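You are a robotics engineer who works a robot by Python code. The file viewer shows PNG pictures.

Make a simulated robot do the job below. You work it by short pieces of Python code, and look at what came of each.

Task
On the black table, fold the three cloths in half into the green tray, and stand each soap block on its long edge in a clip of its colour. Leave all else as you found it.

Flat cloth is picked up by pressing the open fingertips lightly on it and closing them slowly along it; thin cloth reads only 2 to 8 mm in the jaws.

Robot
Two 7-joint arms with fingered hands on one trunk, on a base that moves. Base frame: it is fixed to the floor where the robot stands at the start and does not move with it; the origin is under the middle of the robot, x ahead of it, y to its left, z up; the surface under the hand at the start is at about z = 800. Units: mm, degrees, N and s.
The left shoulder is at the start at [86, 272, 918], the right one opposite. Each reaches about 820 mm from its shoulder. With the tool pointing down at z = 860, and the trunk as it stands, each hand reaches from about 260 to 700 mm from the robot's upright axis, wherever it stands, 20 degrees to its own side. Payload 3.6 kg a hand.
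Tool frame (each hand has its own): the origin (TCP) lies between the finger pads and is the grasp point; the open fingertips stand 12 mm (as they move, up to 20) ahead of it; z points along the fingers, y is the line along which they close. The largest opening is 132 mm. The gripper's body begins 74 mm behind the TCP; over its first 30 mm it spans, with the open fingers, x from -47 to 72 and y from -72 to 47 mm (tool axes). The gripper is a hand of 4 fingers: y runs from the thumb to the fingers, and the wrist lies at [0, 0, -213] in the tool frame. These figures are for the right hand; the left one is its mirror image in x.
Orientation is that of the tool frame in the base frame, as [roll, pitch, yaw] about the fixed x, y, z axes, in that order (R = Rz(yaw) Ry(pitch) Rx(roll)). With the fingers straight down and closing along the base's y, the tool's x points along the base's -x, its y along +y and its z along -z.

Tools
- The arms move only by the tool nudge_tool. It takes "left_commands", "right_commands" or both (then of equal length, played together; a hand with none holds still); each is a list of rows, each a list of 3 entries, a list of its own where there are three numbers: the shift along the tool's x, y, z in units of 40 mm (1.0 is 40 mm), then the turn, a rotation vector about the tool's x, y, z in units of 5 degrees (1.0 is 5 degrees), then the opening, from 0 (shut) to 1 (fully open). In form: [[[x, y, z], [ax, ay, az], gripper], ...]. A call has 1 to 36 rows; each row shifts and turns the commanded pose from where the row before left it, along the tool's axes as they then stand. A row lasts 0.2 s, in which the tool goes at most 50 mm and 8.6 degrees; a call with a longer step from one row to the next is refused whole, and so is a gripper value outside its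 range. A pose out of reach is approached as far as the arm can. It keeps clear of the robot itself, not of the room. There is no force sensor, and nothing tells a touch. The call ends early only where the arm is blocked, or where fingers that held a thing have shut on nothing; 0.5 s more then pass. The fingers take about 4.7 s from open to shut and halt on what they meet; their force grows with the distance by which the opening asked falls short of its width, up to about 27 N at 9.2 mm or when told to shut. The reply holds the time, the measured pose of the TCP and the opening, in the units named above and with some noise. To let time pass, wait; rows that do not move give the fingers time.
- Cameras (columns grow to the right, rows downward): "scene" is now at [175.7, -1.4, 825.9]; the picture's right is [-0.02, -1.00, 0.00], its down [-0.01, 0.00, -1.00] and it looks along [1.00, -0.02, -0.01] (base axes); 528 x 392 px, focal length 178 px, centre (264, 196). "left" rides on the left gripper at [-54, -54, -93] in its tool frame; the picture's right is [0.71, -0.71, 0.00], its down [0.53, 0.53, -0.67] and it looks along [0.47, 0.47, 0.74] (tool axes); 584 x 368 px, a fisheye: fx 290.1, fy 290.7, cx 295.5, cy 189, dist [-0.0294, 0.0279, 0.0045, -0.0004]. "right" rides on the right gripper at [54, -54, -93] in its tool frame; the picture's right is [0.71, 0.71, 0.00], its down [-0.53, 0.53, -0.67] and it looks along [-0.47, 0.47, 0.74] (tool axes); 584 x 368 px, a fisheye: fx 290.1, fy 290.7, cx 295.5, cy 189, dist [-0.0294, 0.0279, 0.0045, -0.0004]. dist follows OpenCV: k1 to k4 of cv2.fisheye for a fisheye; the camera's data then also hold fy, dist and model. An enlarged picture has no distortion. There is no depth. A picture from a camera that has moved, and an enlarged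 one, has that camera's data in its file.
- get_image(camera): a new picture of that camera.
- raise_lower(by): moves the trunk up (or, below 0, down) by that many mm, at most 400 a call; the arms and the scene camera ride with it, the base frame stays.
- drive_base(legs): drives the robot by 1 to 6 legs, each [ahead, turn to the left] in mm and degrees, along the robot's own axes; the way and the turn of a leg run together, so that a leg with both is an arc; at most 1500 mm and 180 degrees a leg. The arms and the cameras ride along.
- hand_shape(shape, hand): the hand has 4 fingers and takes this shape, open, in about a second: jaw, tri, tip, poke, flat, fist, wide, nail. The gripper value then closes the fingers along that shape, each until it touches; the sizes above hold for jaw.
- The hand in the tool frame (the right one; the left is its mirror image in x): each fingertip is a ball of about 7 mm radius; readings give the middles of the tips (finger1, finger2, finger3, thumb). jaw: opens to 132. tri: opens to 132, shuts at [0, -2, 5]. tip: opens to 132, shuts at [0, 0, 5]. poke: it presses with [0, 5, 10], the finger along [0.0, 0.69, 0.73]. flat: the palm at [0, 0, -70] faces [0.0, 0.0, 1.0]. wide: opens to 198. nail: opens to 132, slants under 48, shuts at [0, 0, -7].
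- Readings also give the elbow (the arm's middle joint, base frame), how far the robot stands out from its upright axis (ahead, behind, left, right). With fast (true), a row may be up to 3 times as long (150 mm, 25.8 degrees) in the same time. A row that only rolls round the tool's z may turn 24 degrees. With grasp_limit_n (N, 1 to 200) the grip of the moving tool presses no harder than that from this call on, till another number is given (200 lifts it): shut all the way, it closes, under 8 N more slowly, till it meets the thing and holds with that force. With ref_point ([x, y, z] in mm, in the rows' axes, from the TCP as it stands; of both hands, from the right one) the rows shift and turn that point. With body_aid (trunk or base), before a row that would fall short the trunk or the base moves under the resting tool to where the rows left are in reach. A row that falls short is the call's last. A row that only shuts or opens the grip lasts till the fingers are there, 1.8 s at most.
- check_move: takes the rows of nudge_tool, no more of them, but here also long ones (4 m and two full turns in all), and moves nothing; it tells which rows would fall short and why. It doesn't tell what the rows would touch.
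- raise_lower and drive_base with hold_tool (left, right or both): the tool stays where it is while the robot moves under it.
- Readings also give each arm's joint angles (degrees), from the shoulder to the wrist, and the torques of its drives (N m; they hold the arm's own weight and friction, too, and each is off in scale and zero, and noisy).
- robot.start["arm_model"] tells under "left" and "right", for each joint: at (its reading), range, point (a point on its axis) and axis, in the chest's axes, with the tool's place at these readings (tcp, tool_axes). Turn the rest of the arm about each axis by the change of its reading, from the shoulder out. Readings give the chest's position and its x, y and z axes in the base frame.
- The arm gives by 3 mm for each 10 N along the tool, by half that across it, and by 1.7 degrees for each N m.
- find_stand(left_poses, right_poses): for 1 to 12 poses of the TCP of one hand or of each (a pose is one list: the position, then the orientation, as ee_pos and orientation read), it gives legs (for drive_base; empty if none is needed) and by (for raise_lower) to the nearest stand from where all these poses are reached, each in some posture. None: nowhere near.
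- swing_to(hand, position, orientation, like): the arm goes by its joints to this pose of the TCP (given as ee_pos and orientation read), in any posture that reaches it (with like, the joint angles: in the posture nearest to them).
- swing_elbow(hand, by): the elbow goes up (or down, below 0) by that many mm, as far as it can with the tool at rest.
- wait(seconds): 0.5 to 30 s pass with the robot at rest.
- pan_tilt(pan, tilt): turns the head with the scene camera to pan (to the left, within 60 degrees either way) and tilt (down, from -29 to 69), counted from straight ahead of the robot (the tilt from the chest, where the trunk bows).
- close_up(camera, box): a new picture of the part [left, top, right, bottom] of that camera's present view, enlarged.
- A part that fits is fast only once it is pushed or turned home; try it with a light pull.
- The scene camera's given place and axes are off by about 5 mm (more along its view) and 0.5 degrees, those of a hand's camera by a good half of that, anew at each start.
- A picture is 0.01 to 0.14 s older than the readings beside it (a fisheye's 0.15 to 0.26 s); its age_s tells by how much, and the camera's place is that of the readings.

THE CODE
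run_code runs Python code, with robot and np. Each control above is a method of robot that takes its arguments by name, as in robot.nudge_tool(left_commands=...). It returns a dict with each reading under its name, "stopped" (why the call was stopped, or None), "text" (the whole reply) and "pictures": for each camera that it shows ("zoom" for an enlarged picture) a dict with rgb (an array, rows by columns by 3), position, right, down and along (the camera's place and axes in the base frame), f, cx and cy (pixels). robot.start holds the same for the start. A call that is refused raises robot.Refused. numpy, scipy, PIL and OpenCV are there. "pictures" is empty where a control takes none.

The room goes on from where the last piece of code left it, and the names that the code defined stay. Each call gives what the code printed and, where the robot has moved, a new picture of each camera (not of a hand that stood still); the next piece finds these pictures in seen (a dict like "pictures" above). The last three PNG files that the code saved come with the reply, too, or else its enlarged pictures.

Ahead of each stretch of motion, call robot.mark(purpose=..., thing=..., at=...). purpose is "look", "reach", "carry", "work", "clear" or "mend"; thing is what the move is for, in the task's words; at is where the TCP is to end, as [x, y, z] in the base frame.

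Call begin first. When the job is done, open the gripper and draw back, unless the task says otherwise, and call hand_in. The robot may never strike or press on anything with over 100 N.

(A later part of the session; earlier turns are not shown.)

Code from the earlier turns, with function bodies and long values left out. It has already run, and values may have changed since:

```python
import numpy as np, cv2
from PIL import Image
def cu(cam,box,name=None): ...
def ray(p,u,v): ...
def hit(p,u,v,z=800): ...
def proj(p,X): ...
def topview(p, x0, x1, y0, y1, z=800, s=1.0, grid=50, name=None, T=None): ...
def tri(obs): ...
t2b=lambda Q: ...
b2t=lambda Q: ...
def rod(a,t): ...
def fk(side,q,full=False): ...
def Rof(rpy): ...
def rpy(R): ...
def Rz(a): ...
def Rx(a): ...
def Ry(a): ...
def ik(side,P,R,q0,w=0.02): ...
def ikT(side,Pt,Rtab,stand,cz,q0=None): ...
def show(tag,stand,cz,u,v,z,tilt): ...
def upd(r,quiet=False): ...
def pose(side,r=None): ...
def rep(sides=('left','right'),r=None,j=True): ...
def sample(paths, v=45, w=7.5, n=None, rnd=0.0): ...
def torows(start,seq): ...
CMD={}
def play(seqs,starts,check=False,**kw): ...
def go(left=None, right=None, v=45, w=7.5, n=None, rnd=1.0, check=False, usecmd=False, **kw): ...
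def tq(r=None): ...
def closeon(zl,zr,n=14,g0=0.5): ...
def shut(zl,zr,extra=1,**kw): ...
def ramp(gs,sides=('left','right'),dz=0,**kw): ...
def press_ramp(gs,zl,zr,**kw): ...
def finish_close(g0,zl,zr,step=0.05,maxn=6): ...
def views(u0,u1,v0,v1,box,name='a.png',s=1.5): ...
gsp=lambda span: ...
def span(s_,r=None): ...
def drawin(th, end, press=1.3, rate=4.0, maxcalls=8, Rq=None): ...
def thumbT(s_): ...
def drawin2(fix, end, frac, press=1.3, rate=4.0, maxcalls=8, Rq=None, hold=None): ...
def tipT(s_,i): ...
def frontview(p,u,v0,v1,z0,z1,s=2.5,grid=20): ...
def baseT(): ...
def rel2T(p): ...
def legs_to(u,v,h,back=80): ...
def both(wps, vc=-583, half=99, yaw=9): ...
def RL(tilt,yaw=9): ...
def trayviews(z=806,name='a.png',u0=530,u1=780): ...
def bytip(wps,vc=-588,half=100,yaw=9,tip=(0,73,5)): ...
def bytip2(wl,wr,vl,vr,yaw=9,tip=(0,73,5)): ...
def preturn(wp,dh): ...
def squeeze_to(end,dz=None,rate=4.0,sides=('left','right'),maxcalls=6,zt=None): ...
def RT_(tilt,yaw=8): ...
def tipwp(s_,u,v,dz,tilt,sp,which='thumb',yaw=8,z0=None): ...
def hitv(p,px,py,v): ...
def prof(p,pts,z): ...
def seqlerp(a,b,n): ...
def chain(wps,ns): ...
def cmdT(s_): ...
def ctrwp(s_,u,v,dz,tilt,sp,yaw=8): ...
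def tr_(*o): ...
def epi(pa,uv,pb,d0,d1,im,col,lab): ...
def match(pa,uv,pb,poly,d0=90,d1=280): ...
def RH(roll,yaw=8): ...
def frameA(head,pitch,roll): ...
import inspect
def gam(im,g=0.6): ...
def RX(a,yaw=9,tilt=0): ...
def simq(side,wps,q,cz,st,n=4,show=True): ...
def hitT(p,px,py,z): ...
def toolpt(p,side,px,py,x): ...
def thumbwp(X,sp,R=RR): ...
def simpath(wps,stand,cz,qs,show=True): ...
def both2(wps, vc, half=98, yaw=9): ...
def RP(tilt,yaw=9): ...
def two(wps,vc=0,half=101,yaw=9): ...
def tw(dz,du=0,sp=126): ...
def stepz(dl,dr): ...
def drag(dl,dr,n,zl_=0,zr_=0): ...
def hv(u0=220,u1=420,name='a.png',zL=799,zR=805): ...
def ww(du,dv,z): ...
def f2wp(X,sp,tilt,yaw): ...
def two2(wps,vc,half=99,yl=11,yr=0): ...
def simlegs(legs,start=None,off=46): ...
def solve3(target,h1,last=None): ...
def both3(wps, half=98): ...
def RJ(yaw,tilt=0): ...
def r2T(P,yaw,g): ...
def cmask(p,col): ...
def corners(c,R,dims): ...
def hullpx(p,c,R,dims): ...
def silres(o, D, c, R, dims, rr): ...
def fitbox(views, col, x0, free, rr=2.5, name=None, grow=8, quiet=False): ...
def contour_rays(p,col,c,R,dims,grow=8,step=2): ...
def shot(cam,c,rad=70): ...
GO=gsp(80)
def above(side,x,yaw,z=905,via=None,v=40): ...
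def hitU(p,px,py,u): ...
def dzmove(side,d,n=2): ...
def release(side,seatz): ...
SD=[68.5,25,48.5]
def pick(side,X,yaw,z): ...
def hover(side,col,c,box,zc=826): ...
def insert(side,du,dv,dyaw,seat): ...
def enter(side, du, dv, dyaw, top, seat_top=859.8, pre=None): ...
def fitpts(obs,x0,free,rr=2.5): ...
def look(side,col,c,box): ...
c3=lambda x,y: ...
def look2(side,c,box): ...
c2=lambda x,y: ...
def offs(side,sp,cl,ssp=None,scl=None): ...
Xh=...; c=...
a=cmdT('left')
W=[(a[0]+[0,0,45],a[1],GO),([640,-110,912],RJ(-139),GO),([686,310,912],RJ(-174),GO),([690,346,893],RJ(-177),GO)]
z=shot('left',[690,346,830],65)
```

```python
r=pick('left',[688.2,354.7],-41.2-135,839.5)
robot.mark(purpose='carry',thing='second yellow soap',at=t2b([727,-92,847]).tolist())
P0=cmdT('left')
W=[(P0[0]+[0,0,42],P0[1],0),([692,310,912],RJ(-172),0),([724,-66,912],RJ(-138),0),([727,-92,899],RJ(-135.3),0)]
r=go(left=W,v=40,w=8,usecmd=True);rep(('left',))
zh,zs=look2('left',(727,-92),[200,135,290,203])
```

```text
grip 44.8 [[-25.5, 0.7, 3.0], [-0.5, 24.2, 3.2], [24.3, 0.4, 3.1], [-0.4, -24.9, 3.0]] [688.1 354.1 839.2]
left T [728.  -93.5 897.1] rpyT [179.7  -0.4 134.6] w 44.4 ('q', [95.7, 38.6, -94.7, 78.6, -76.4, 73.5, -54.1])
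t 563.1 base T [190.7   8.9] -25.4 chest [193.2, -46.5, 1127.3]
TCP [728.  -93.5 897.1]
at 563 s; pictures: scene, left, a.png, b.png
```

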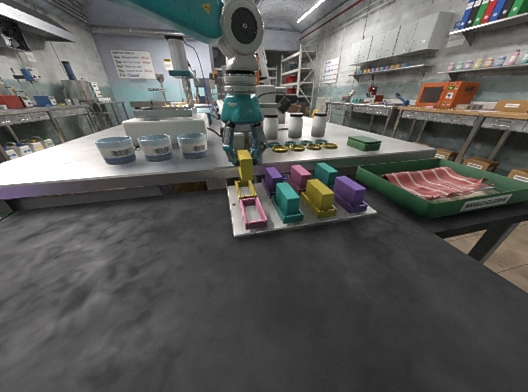

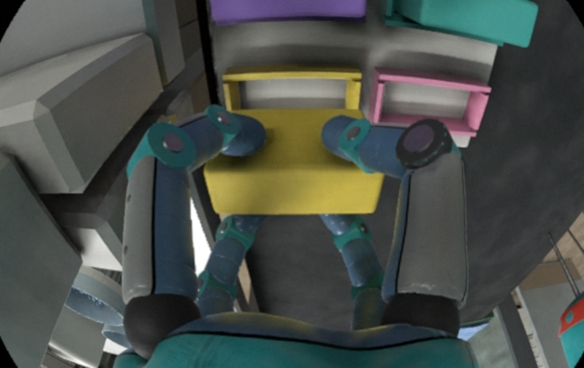

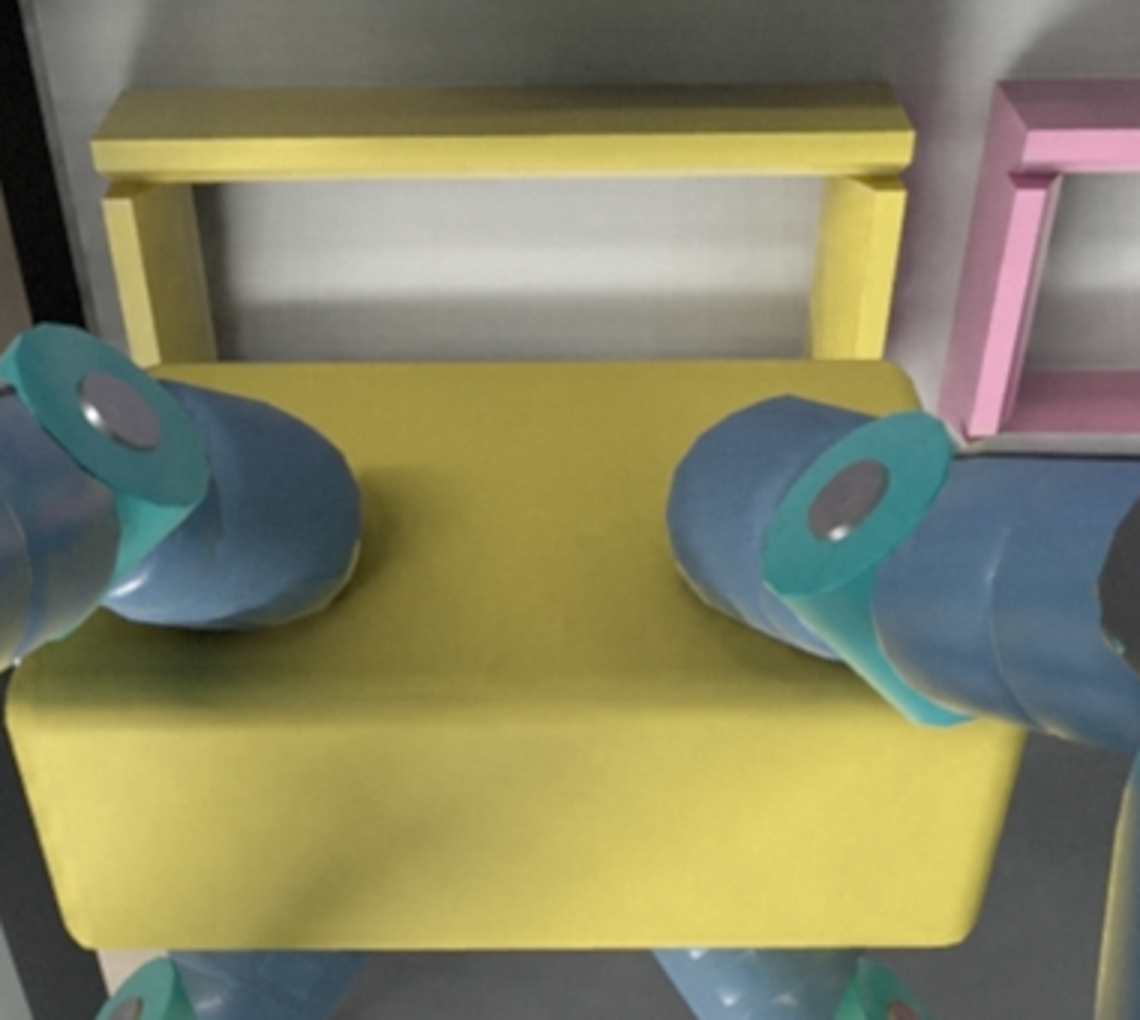

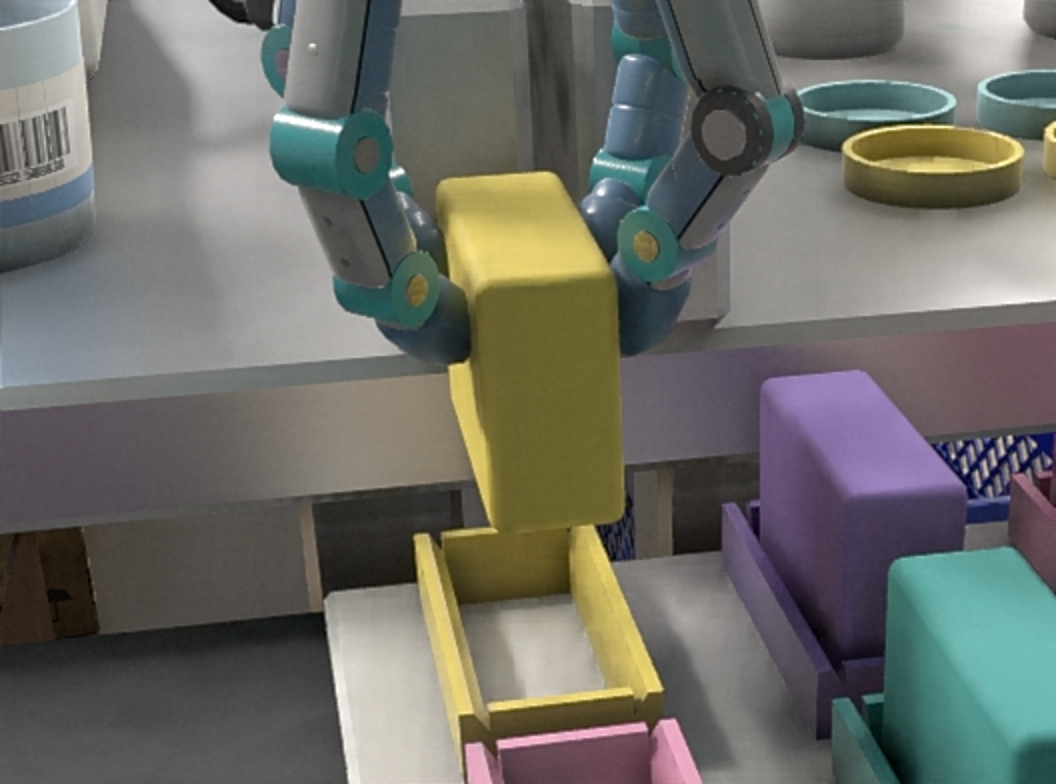

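```python
Xh,c=offs('left',[(120,950),(920,946),(250,364),(800,359),(8,725),(58,905),(1022,750),(982,905)],[(92,141),(914,130)],
  [(515,532),(605,524),(624,490),(620,310),(590,232),(565,190),(470,177),(535,172),(455,405),(485,505),(441,225)],[(459,716),(663,692)])
d=c[:2]-Xh[:2]
if np.abs(d).max()<3 and abs(Xh[7])<3:
    robot.mark(purpose='work',thing='press the second yellow soap into its clip',at=t2b([c[0],c[1],847]).tolist())
    def enter2(side,du,dv,dyaw,top,seat_top,pre):
        s=enter(side,du,dv,dyaw,top,seat_top=seat_top,pre=pre);return s
    P_h=b2t(pose('left')[0])
print(d)
```

```text
[728.2 -95.3 909.1  -0.1  68.5  25.   48.5  -0.2   0. ] res 0.12
clip [729.7 -93.5 824.4] yaw 0.3  => du,dv,dyaw [1.6 1.8 0.3] roll -0.2
[733.2 -93.9 907.6  -0.1  68.5  25.   48.5   0.6   0. ] res 0.56
scene dv 2.4 clip z 825.0558166791798
[1.6 1.8]
at 563 s; pictures: none, as the robot has not moved
```

```python
src=inspect.getsource(enter).replace('lag>3.0','lag>4.2');exec(src)
seat=enter('left',1.2,2.0,0.3,Xh[2],seat_top=c[2]+33.7)
zs=cu('scene',[200,150,290,218],'b.png')
```

```text
entered [729.9 -91.  856.2] lag 2.1
home [730.  -91.1 846. ] lag 4.9 above expected seat -0.1 w 44.0
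at 566 s; pictures: scene, left, b.png
```

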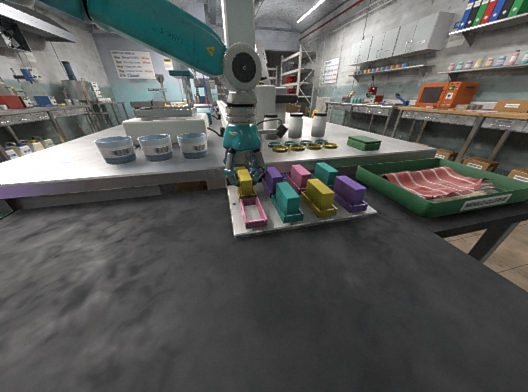

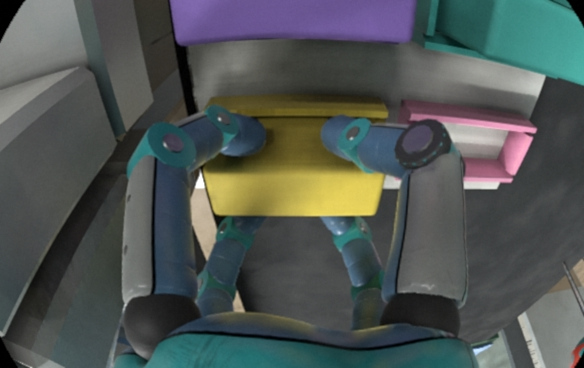

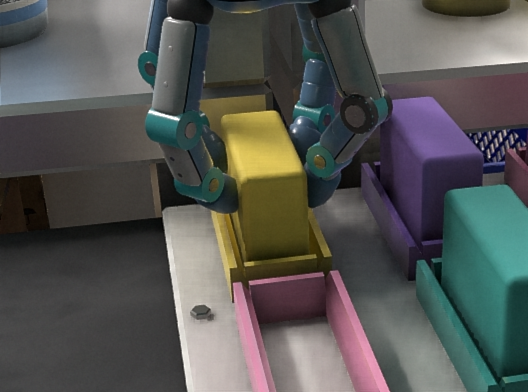

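```python
robot.mark(purpose='clear',thing='second yellow soap',at=t2b([730,-91,892]).tolist())
r=release('left',seat+0.5)
robot.mark(purpose='reach',thing='second pink soap',at=t2b([593,352,840]).tolist())
CMD['left']=pose('left');a=cmdT('left')
W=[(a[0]+[0,0,45],a[1],GO),([715,-42,910],RJ(-125),GO),([606,318,910],RJ(-52),GO),([593,352,892],RJ(-45),GO)]
c_=go(left=W,v=42,w=8,usecmd=True,check=True)
if 'every row' in c_['text']:
    r=go(left=W,v=42,w=8,usecmd=True);rep(('left',))
    z=shot('left',[593,352,830],65)
    X=fitbox([z],'pink',[593,352,852,90]+SD,[0,1,2,3],name='a.png',grow=10)
```

```text
every row is in reach
left fingertips at the last pose, as now bent (base frame): [[698.0, 206.0, 885.0], [644.0, 220.0, 885.0], [630.0, 167.0, 885.0], [684.0, 152.0, 885.0]]
left T [592.7 352.1 890.4] rpyT [-179.8   -0.1 -135. ] w 66.6 ('q', [90.0, 127.9, -113.1, 138.5, -92.5, 64.8, 5.6])
t 571.6 base T [190.7   8.9] -25.4 chest [193.1, -46.3, 1127.1]
pink [591.4 352.1 852.5  89.8  68.5  25.   48.5   0.    0. ] inl 0.98 344
at 572 s; pictures: scene, left, a.png
```

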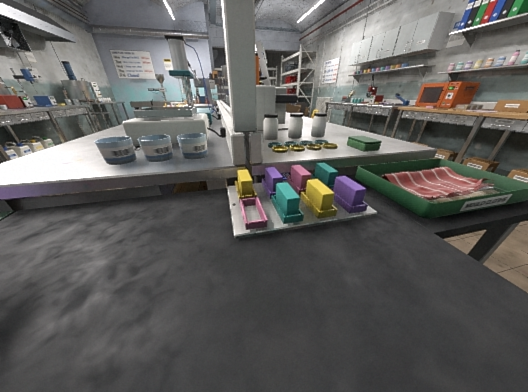

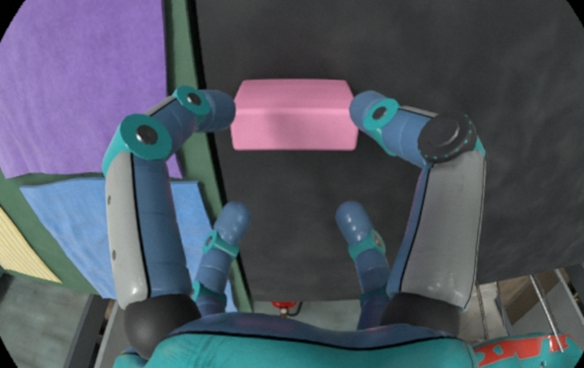

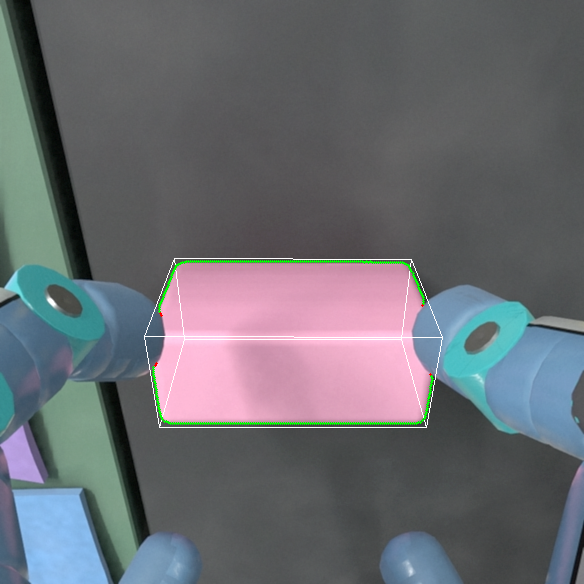

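```python
r=pick('left',[589.9,352.1],89.8-135,840)
robot.mark(purpose='carry',thing='second pink soap',at=t2b([634,-91,847]).tolist())
P0=cmdT('left')
W=[(P0[0]+[0,0,42],P0[1],0),([594,310,908],RJ(-53),0),([630,-62,908],RJ(-129),0),([633.5,-91,899],RJ(-135.2),0)]
r=go(left=W,v=40,w=8,usecmd=True);rep(('left',))
zh,zs=look2('left',(634,-91),[205,160,300,232])
```

```text
grip 42.9 [[-25.6, 0.2, 3.9], [0.3, 24.1, 3.9], [23.1, 0.2, 3.6], [0.1, -26.3, 4.1]] [589.9 352.5 840. ]
left T [634.  -91.4 898.2] rpyT [179.8   0.2 134.8] w 42.9 ('q', [98.9, 40.4, -95.5, 99.5, -80.3, 69.6, -34.1])
t 578.7 base T [190.7   8.9] -25.4 chest [193.2, -46.5, 1127.4]
TCP [634.  -91.4 898.2]
at 579 s; pictures: scene, left, a.png, b.png
```

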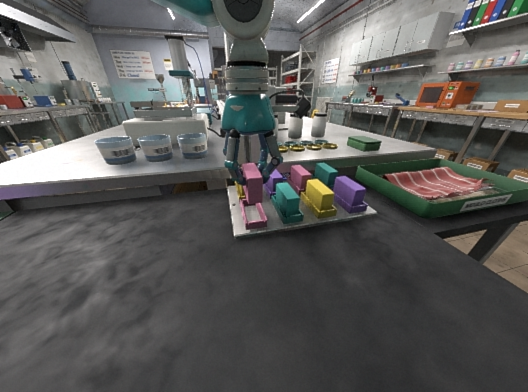

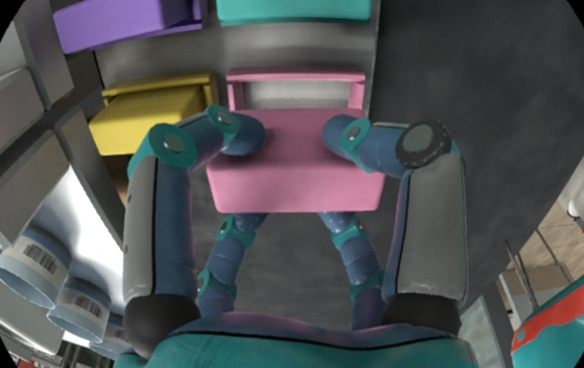

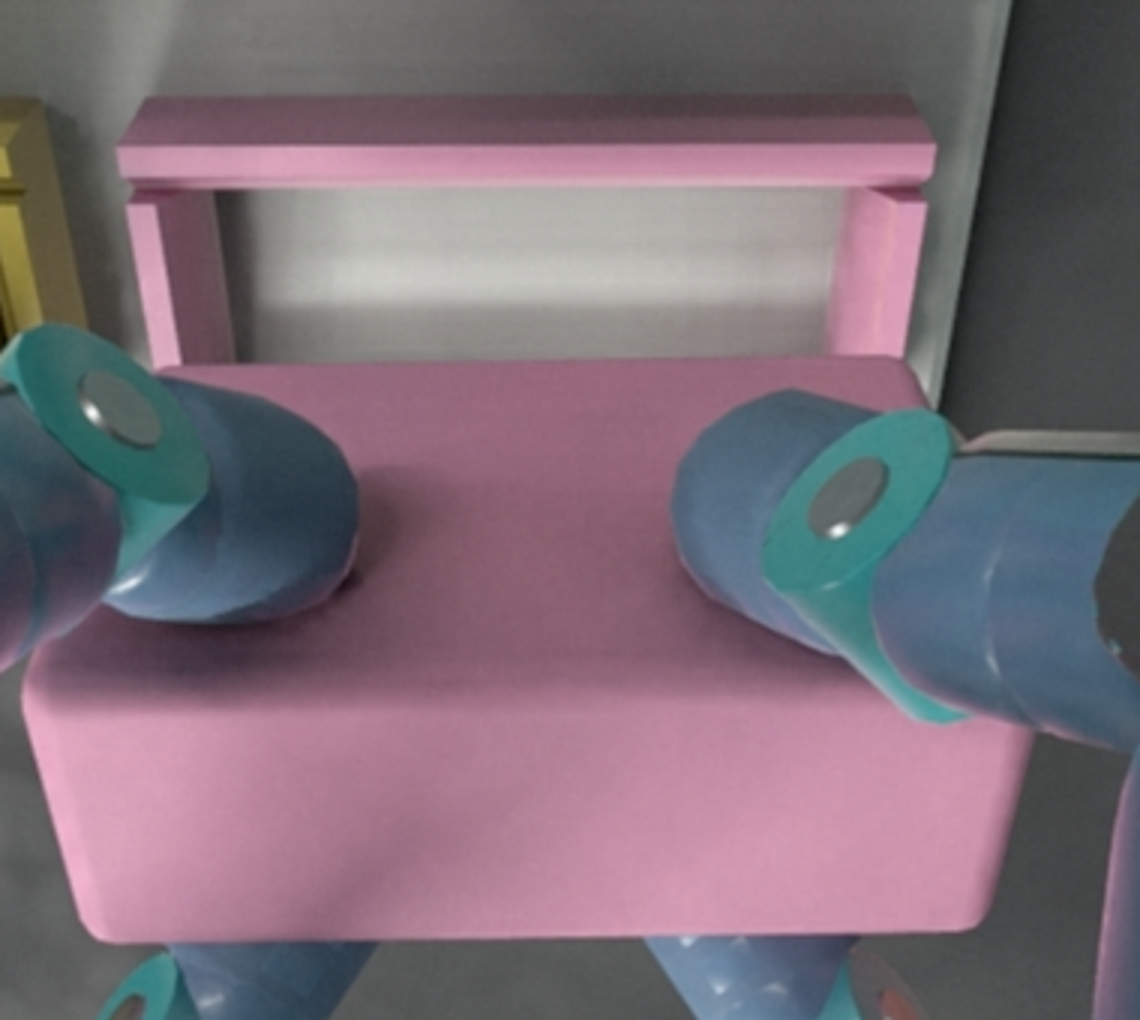

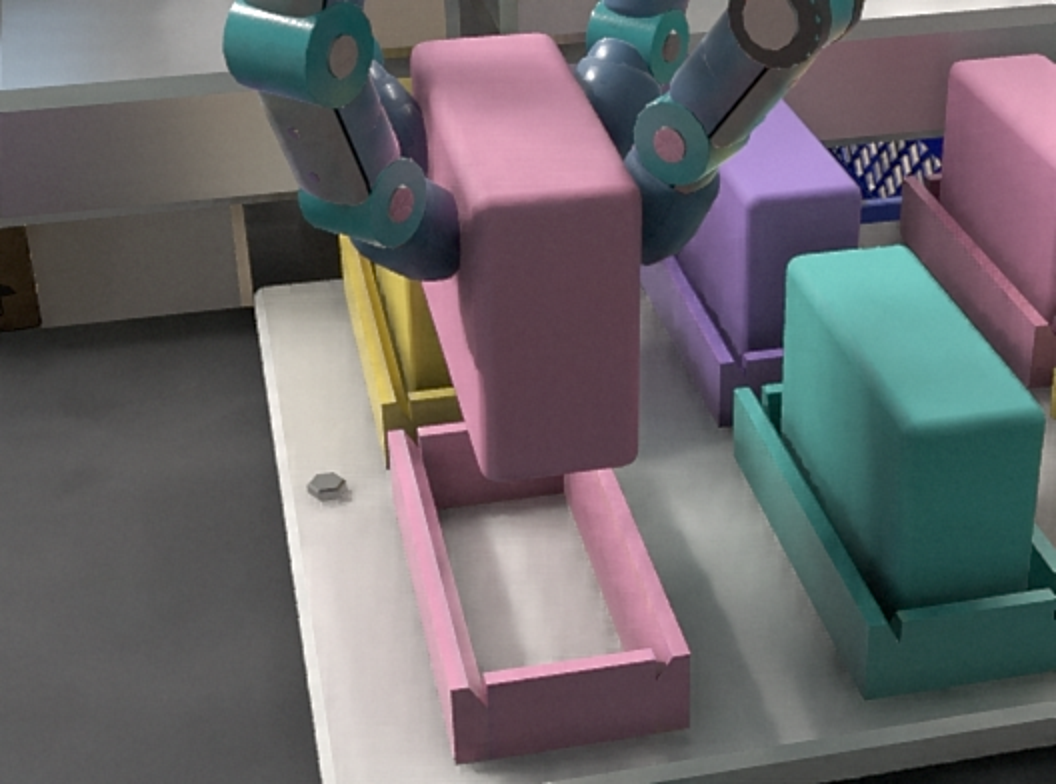

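```python
Xh,c=offs('left',[(130,944),(940,932),(250,365),(800,356),(24,710),(76,900),(1029,750),(992,895)],[(117,146),(935,142)],
  [(510,480),(620,465),(638,430),(641,230),(605,135),(562,65),(440,40),(520,35),(435,320),(470,435),(418,95)],[(452,692),(690,656)])
```

```text
[632.9 -93.4 909.2   1.   68.5  25.   48.5   0.    0. ] res 0.16
clip [633.7 -91.4 825.5] yaw 0.2  => du,dv,dyaw [ 0.7  2.  -0.8] roll 0.0
[637.9 -92.3 908.8   1.   68.5  25.   48.5   1.1   0. ] res 0.99
scene dv 0.7 clip z 826.5954155870351
at 579 s; pictures: none, as the robot has not moved
```

```python
robot.mark(purpose='work',thing='press the second pink soap into its clip',at=t2b([634,-90,847]).tolist())
seat=enter('left',0.2,1.4,-0.8,Xh[2],seat_top=c[2]+33.2)
zs=cu('scene',[205,165,300,237],'b.png')
```

```text
entered [634.6 -90.5 858.1] lag 2.4
home [634.7 -91.  847.4] lag 4.7 above expected seat -0.3 w 43.7
at 582 s; pictures: scene, left, b.png
```

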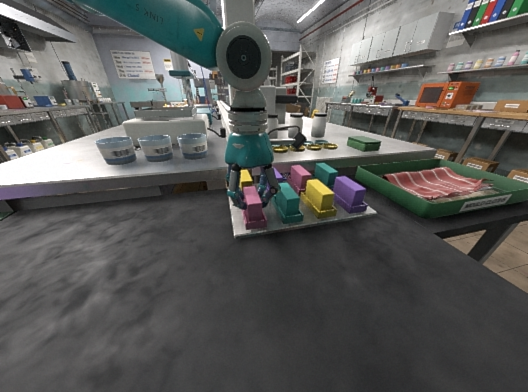

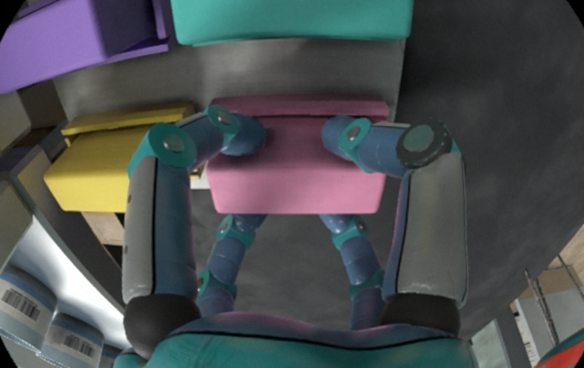

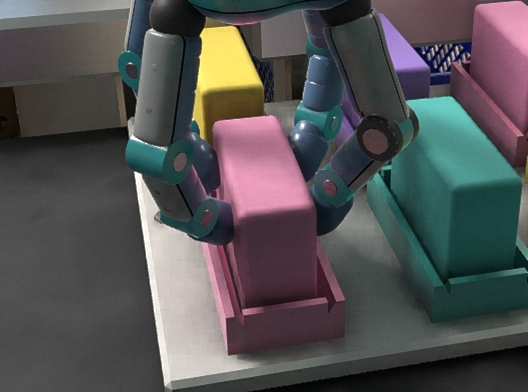

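```python
robot.mark(purpose='clear',thing='second pink soap',at=t2b([560,60,990]).tolist())
r=release('left',seat+0.5)
a=cmdT('left')
r=go(left=[(a[0]+[0,0,50],a[1],GO),(np.array([560,50,990.]),a[1],1.0)],v=36,w=8,usecmd=True);rep()
zs=cu('scene',[215,140,385,245],'a.png')
zt=cu('scene',[350,130,528,240],'b.png')
for nm,col,u_,v_ in (('yF','yellow',732,-89),('uF','purple',732,-160),('pF','pink',732,-231),('tF','teal',732,-302),('pN','pink',638,-89),('tN','teal',638,-161),('yN','yellow',638,-232),('uN','purple',638,-303)):
    z_=shot('scene',[u_,v_,845],90);print(nm,end=' ')
    try: fitbox([z_],col,[u_,v_,860,0,68.5,25,28],[1,2],grow=3)
    except Exception as e: print(e)
Image.fromarray(gam(zs['rgb'],.85)).resize((1056,784),Image.BICUBIC).save('a.png');Image.fromarray(gam(zt['rgb'],.85)).resize((1056,784),Image.BICUBIC).save('b.png')
```

```text
left T [559.9  50.3 989.9] rpyT [179.8   0.2 133.8] w 131.7 ('q', [108.8, 68.5, -91.9, 135.4, -73.3, 73.4, -26.3])
right T [ 386.8 -566.4  979.1] rpyT [-179.9   -0.1 -177.9] w 66.2 ('q', [69.8, 89.8, -62.4, 105.3, 99.9, -88.7, -85.4])
t 586.3 base T [190.7   8.9] -25.4 chest [192.8, -46.2, 1128.1]
yF yellow [732.  -89.5 866.6   0.   68.5  25.   28.    0.    0. ] inl 0.56 66
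uF purple [ 732.  -160.8  860.9    0.    68.5   25.    28.     0.     0. ] inl 0.43 56
pF pink [ 732.  -230.4  860.8    0.    68.5   25.    28.     0.     0. ] inl 0.56 41
tF teal [ 732.  -302.   861.     0.    68.5   25.    28.     0.     0. ] inl 0.7 69
pN pink [638.  -91.6 860.8   0.   68.5  25.   28.    0.    0. ] inl 0.8 59
tN teal [ 638.  -161.7  860.5    0.    68.5   25.    28.     0.     0. ] inl 0.67 66
yN yellow [ 638.  -231.6  861.1    0.    68.5   25.    28.     0.     0. ] inl 0.81 57
uN purple [ 638.  -301.7  862.     0.    68.5   25.    28.     0.     0. ] inl 0.81 80
at 586 s; pictures: scene, left, a.png, b.png
```

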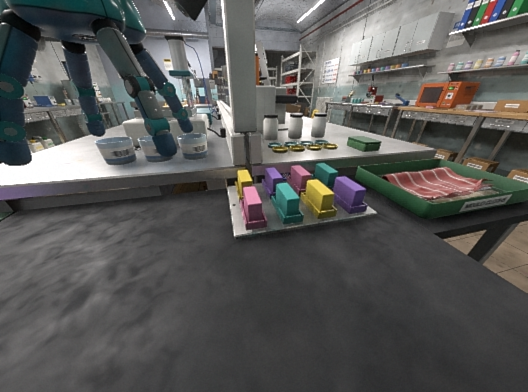

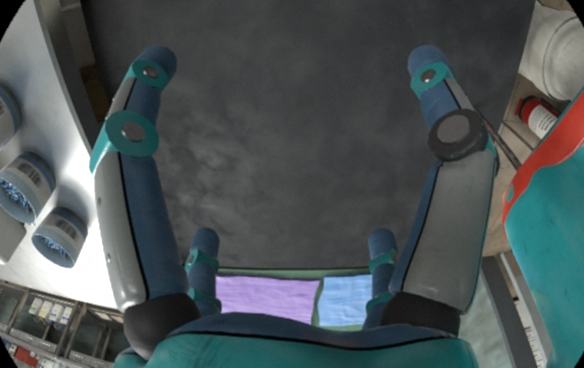

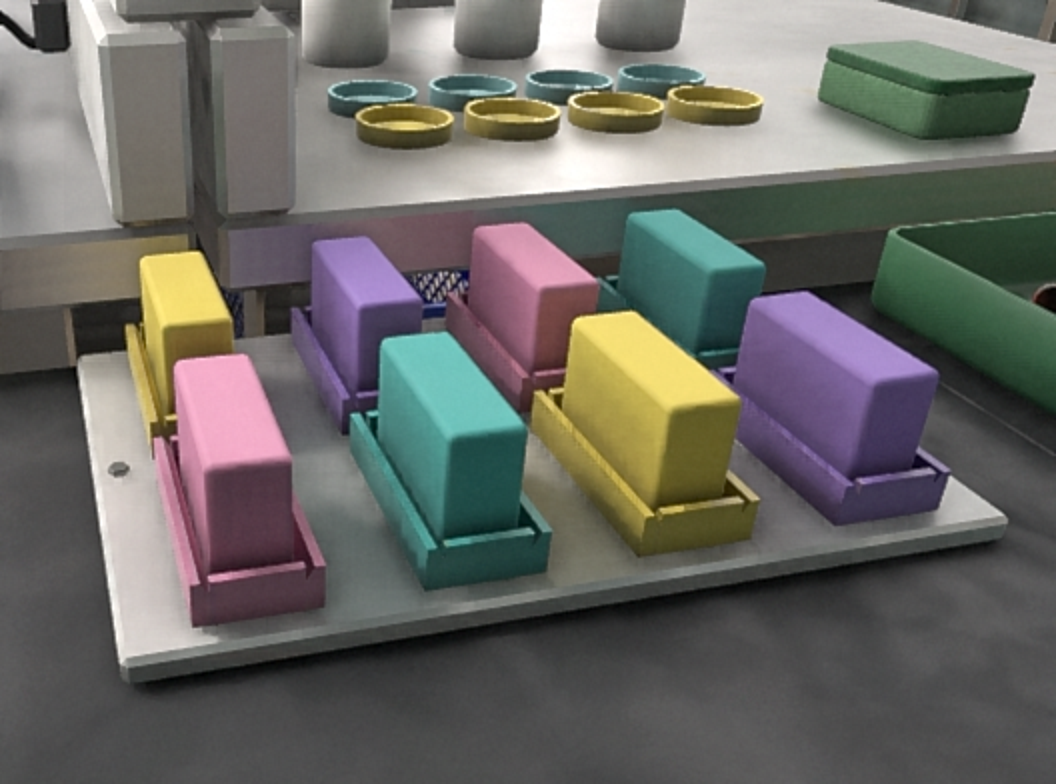

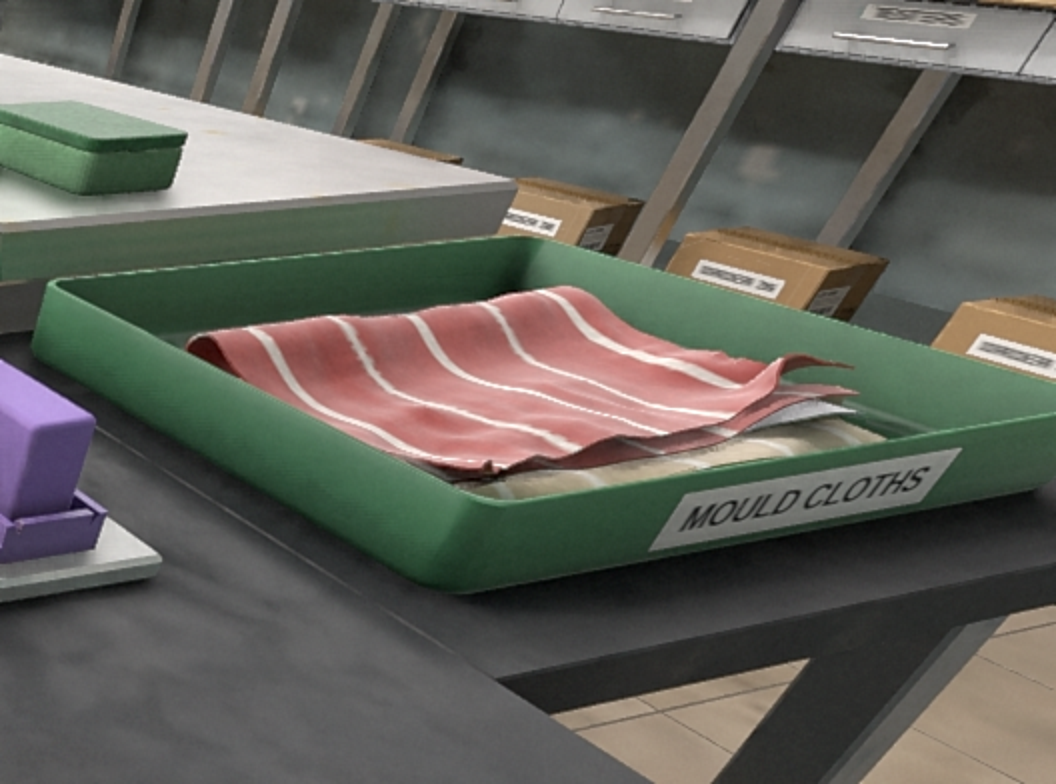

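```python
for nm,q,u_ in (('yellow far',(171,254),765),('purple far',(339,239),765),('pink far',(500,225),765),('teal far',(652,212),765),('pink near',(210,357),671),('teal near',(414,336),671),('yellow near',(605,315),671),('purple near',(778,296),671)):
    print(nm,hitU(zs,*c2(*q),u_))
zr=cu('right',[10,60,290,300],'a.png')
robot.wait(seconds=2)
zs=cu('scene',[200,110,528,260],'b.png')
```

```text
yellow far [765.  -90.8 859.4]
purple far [ 765.  -160.   859.4]
pink far [ 765.  -230.7  859.3]
teal far [ 765.  -301.6  859.1]
pink near [671.  -91.1 860.2]
teal near [ 671.  -161.   859.8]
yellow near [ 671.  -231.7  859.9]
purple near [ 671.  -300.5  860. ]
at 588 s; pictures: scene, a.png, b.png
```

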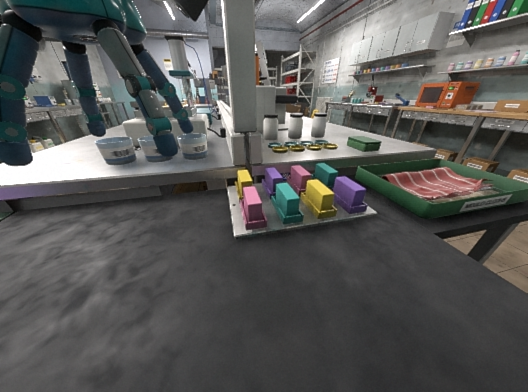

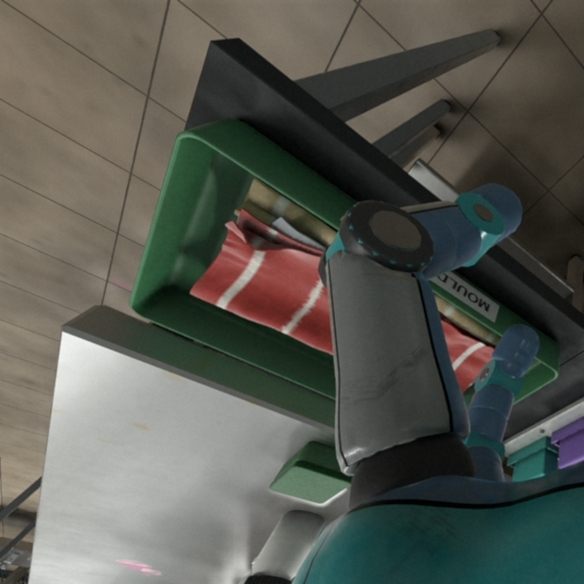

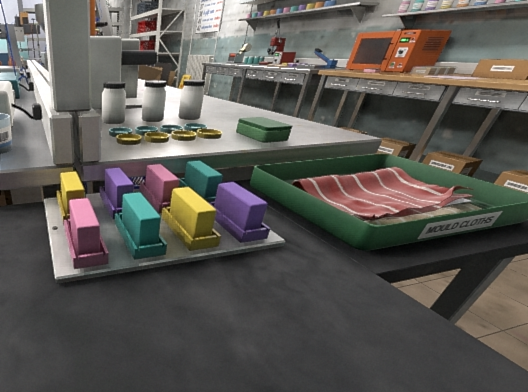

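Request:
hand_in()

```text
Handed in.
```

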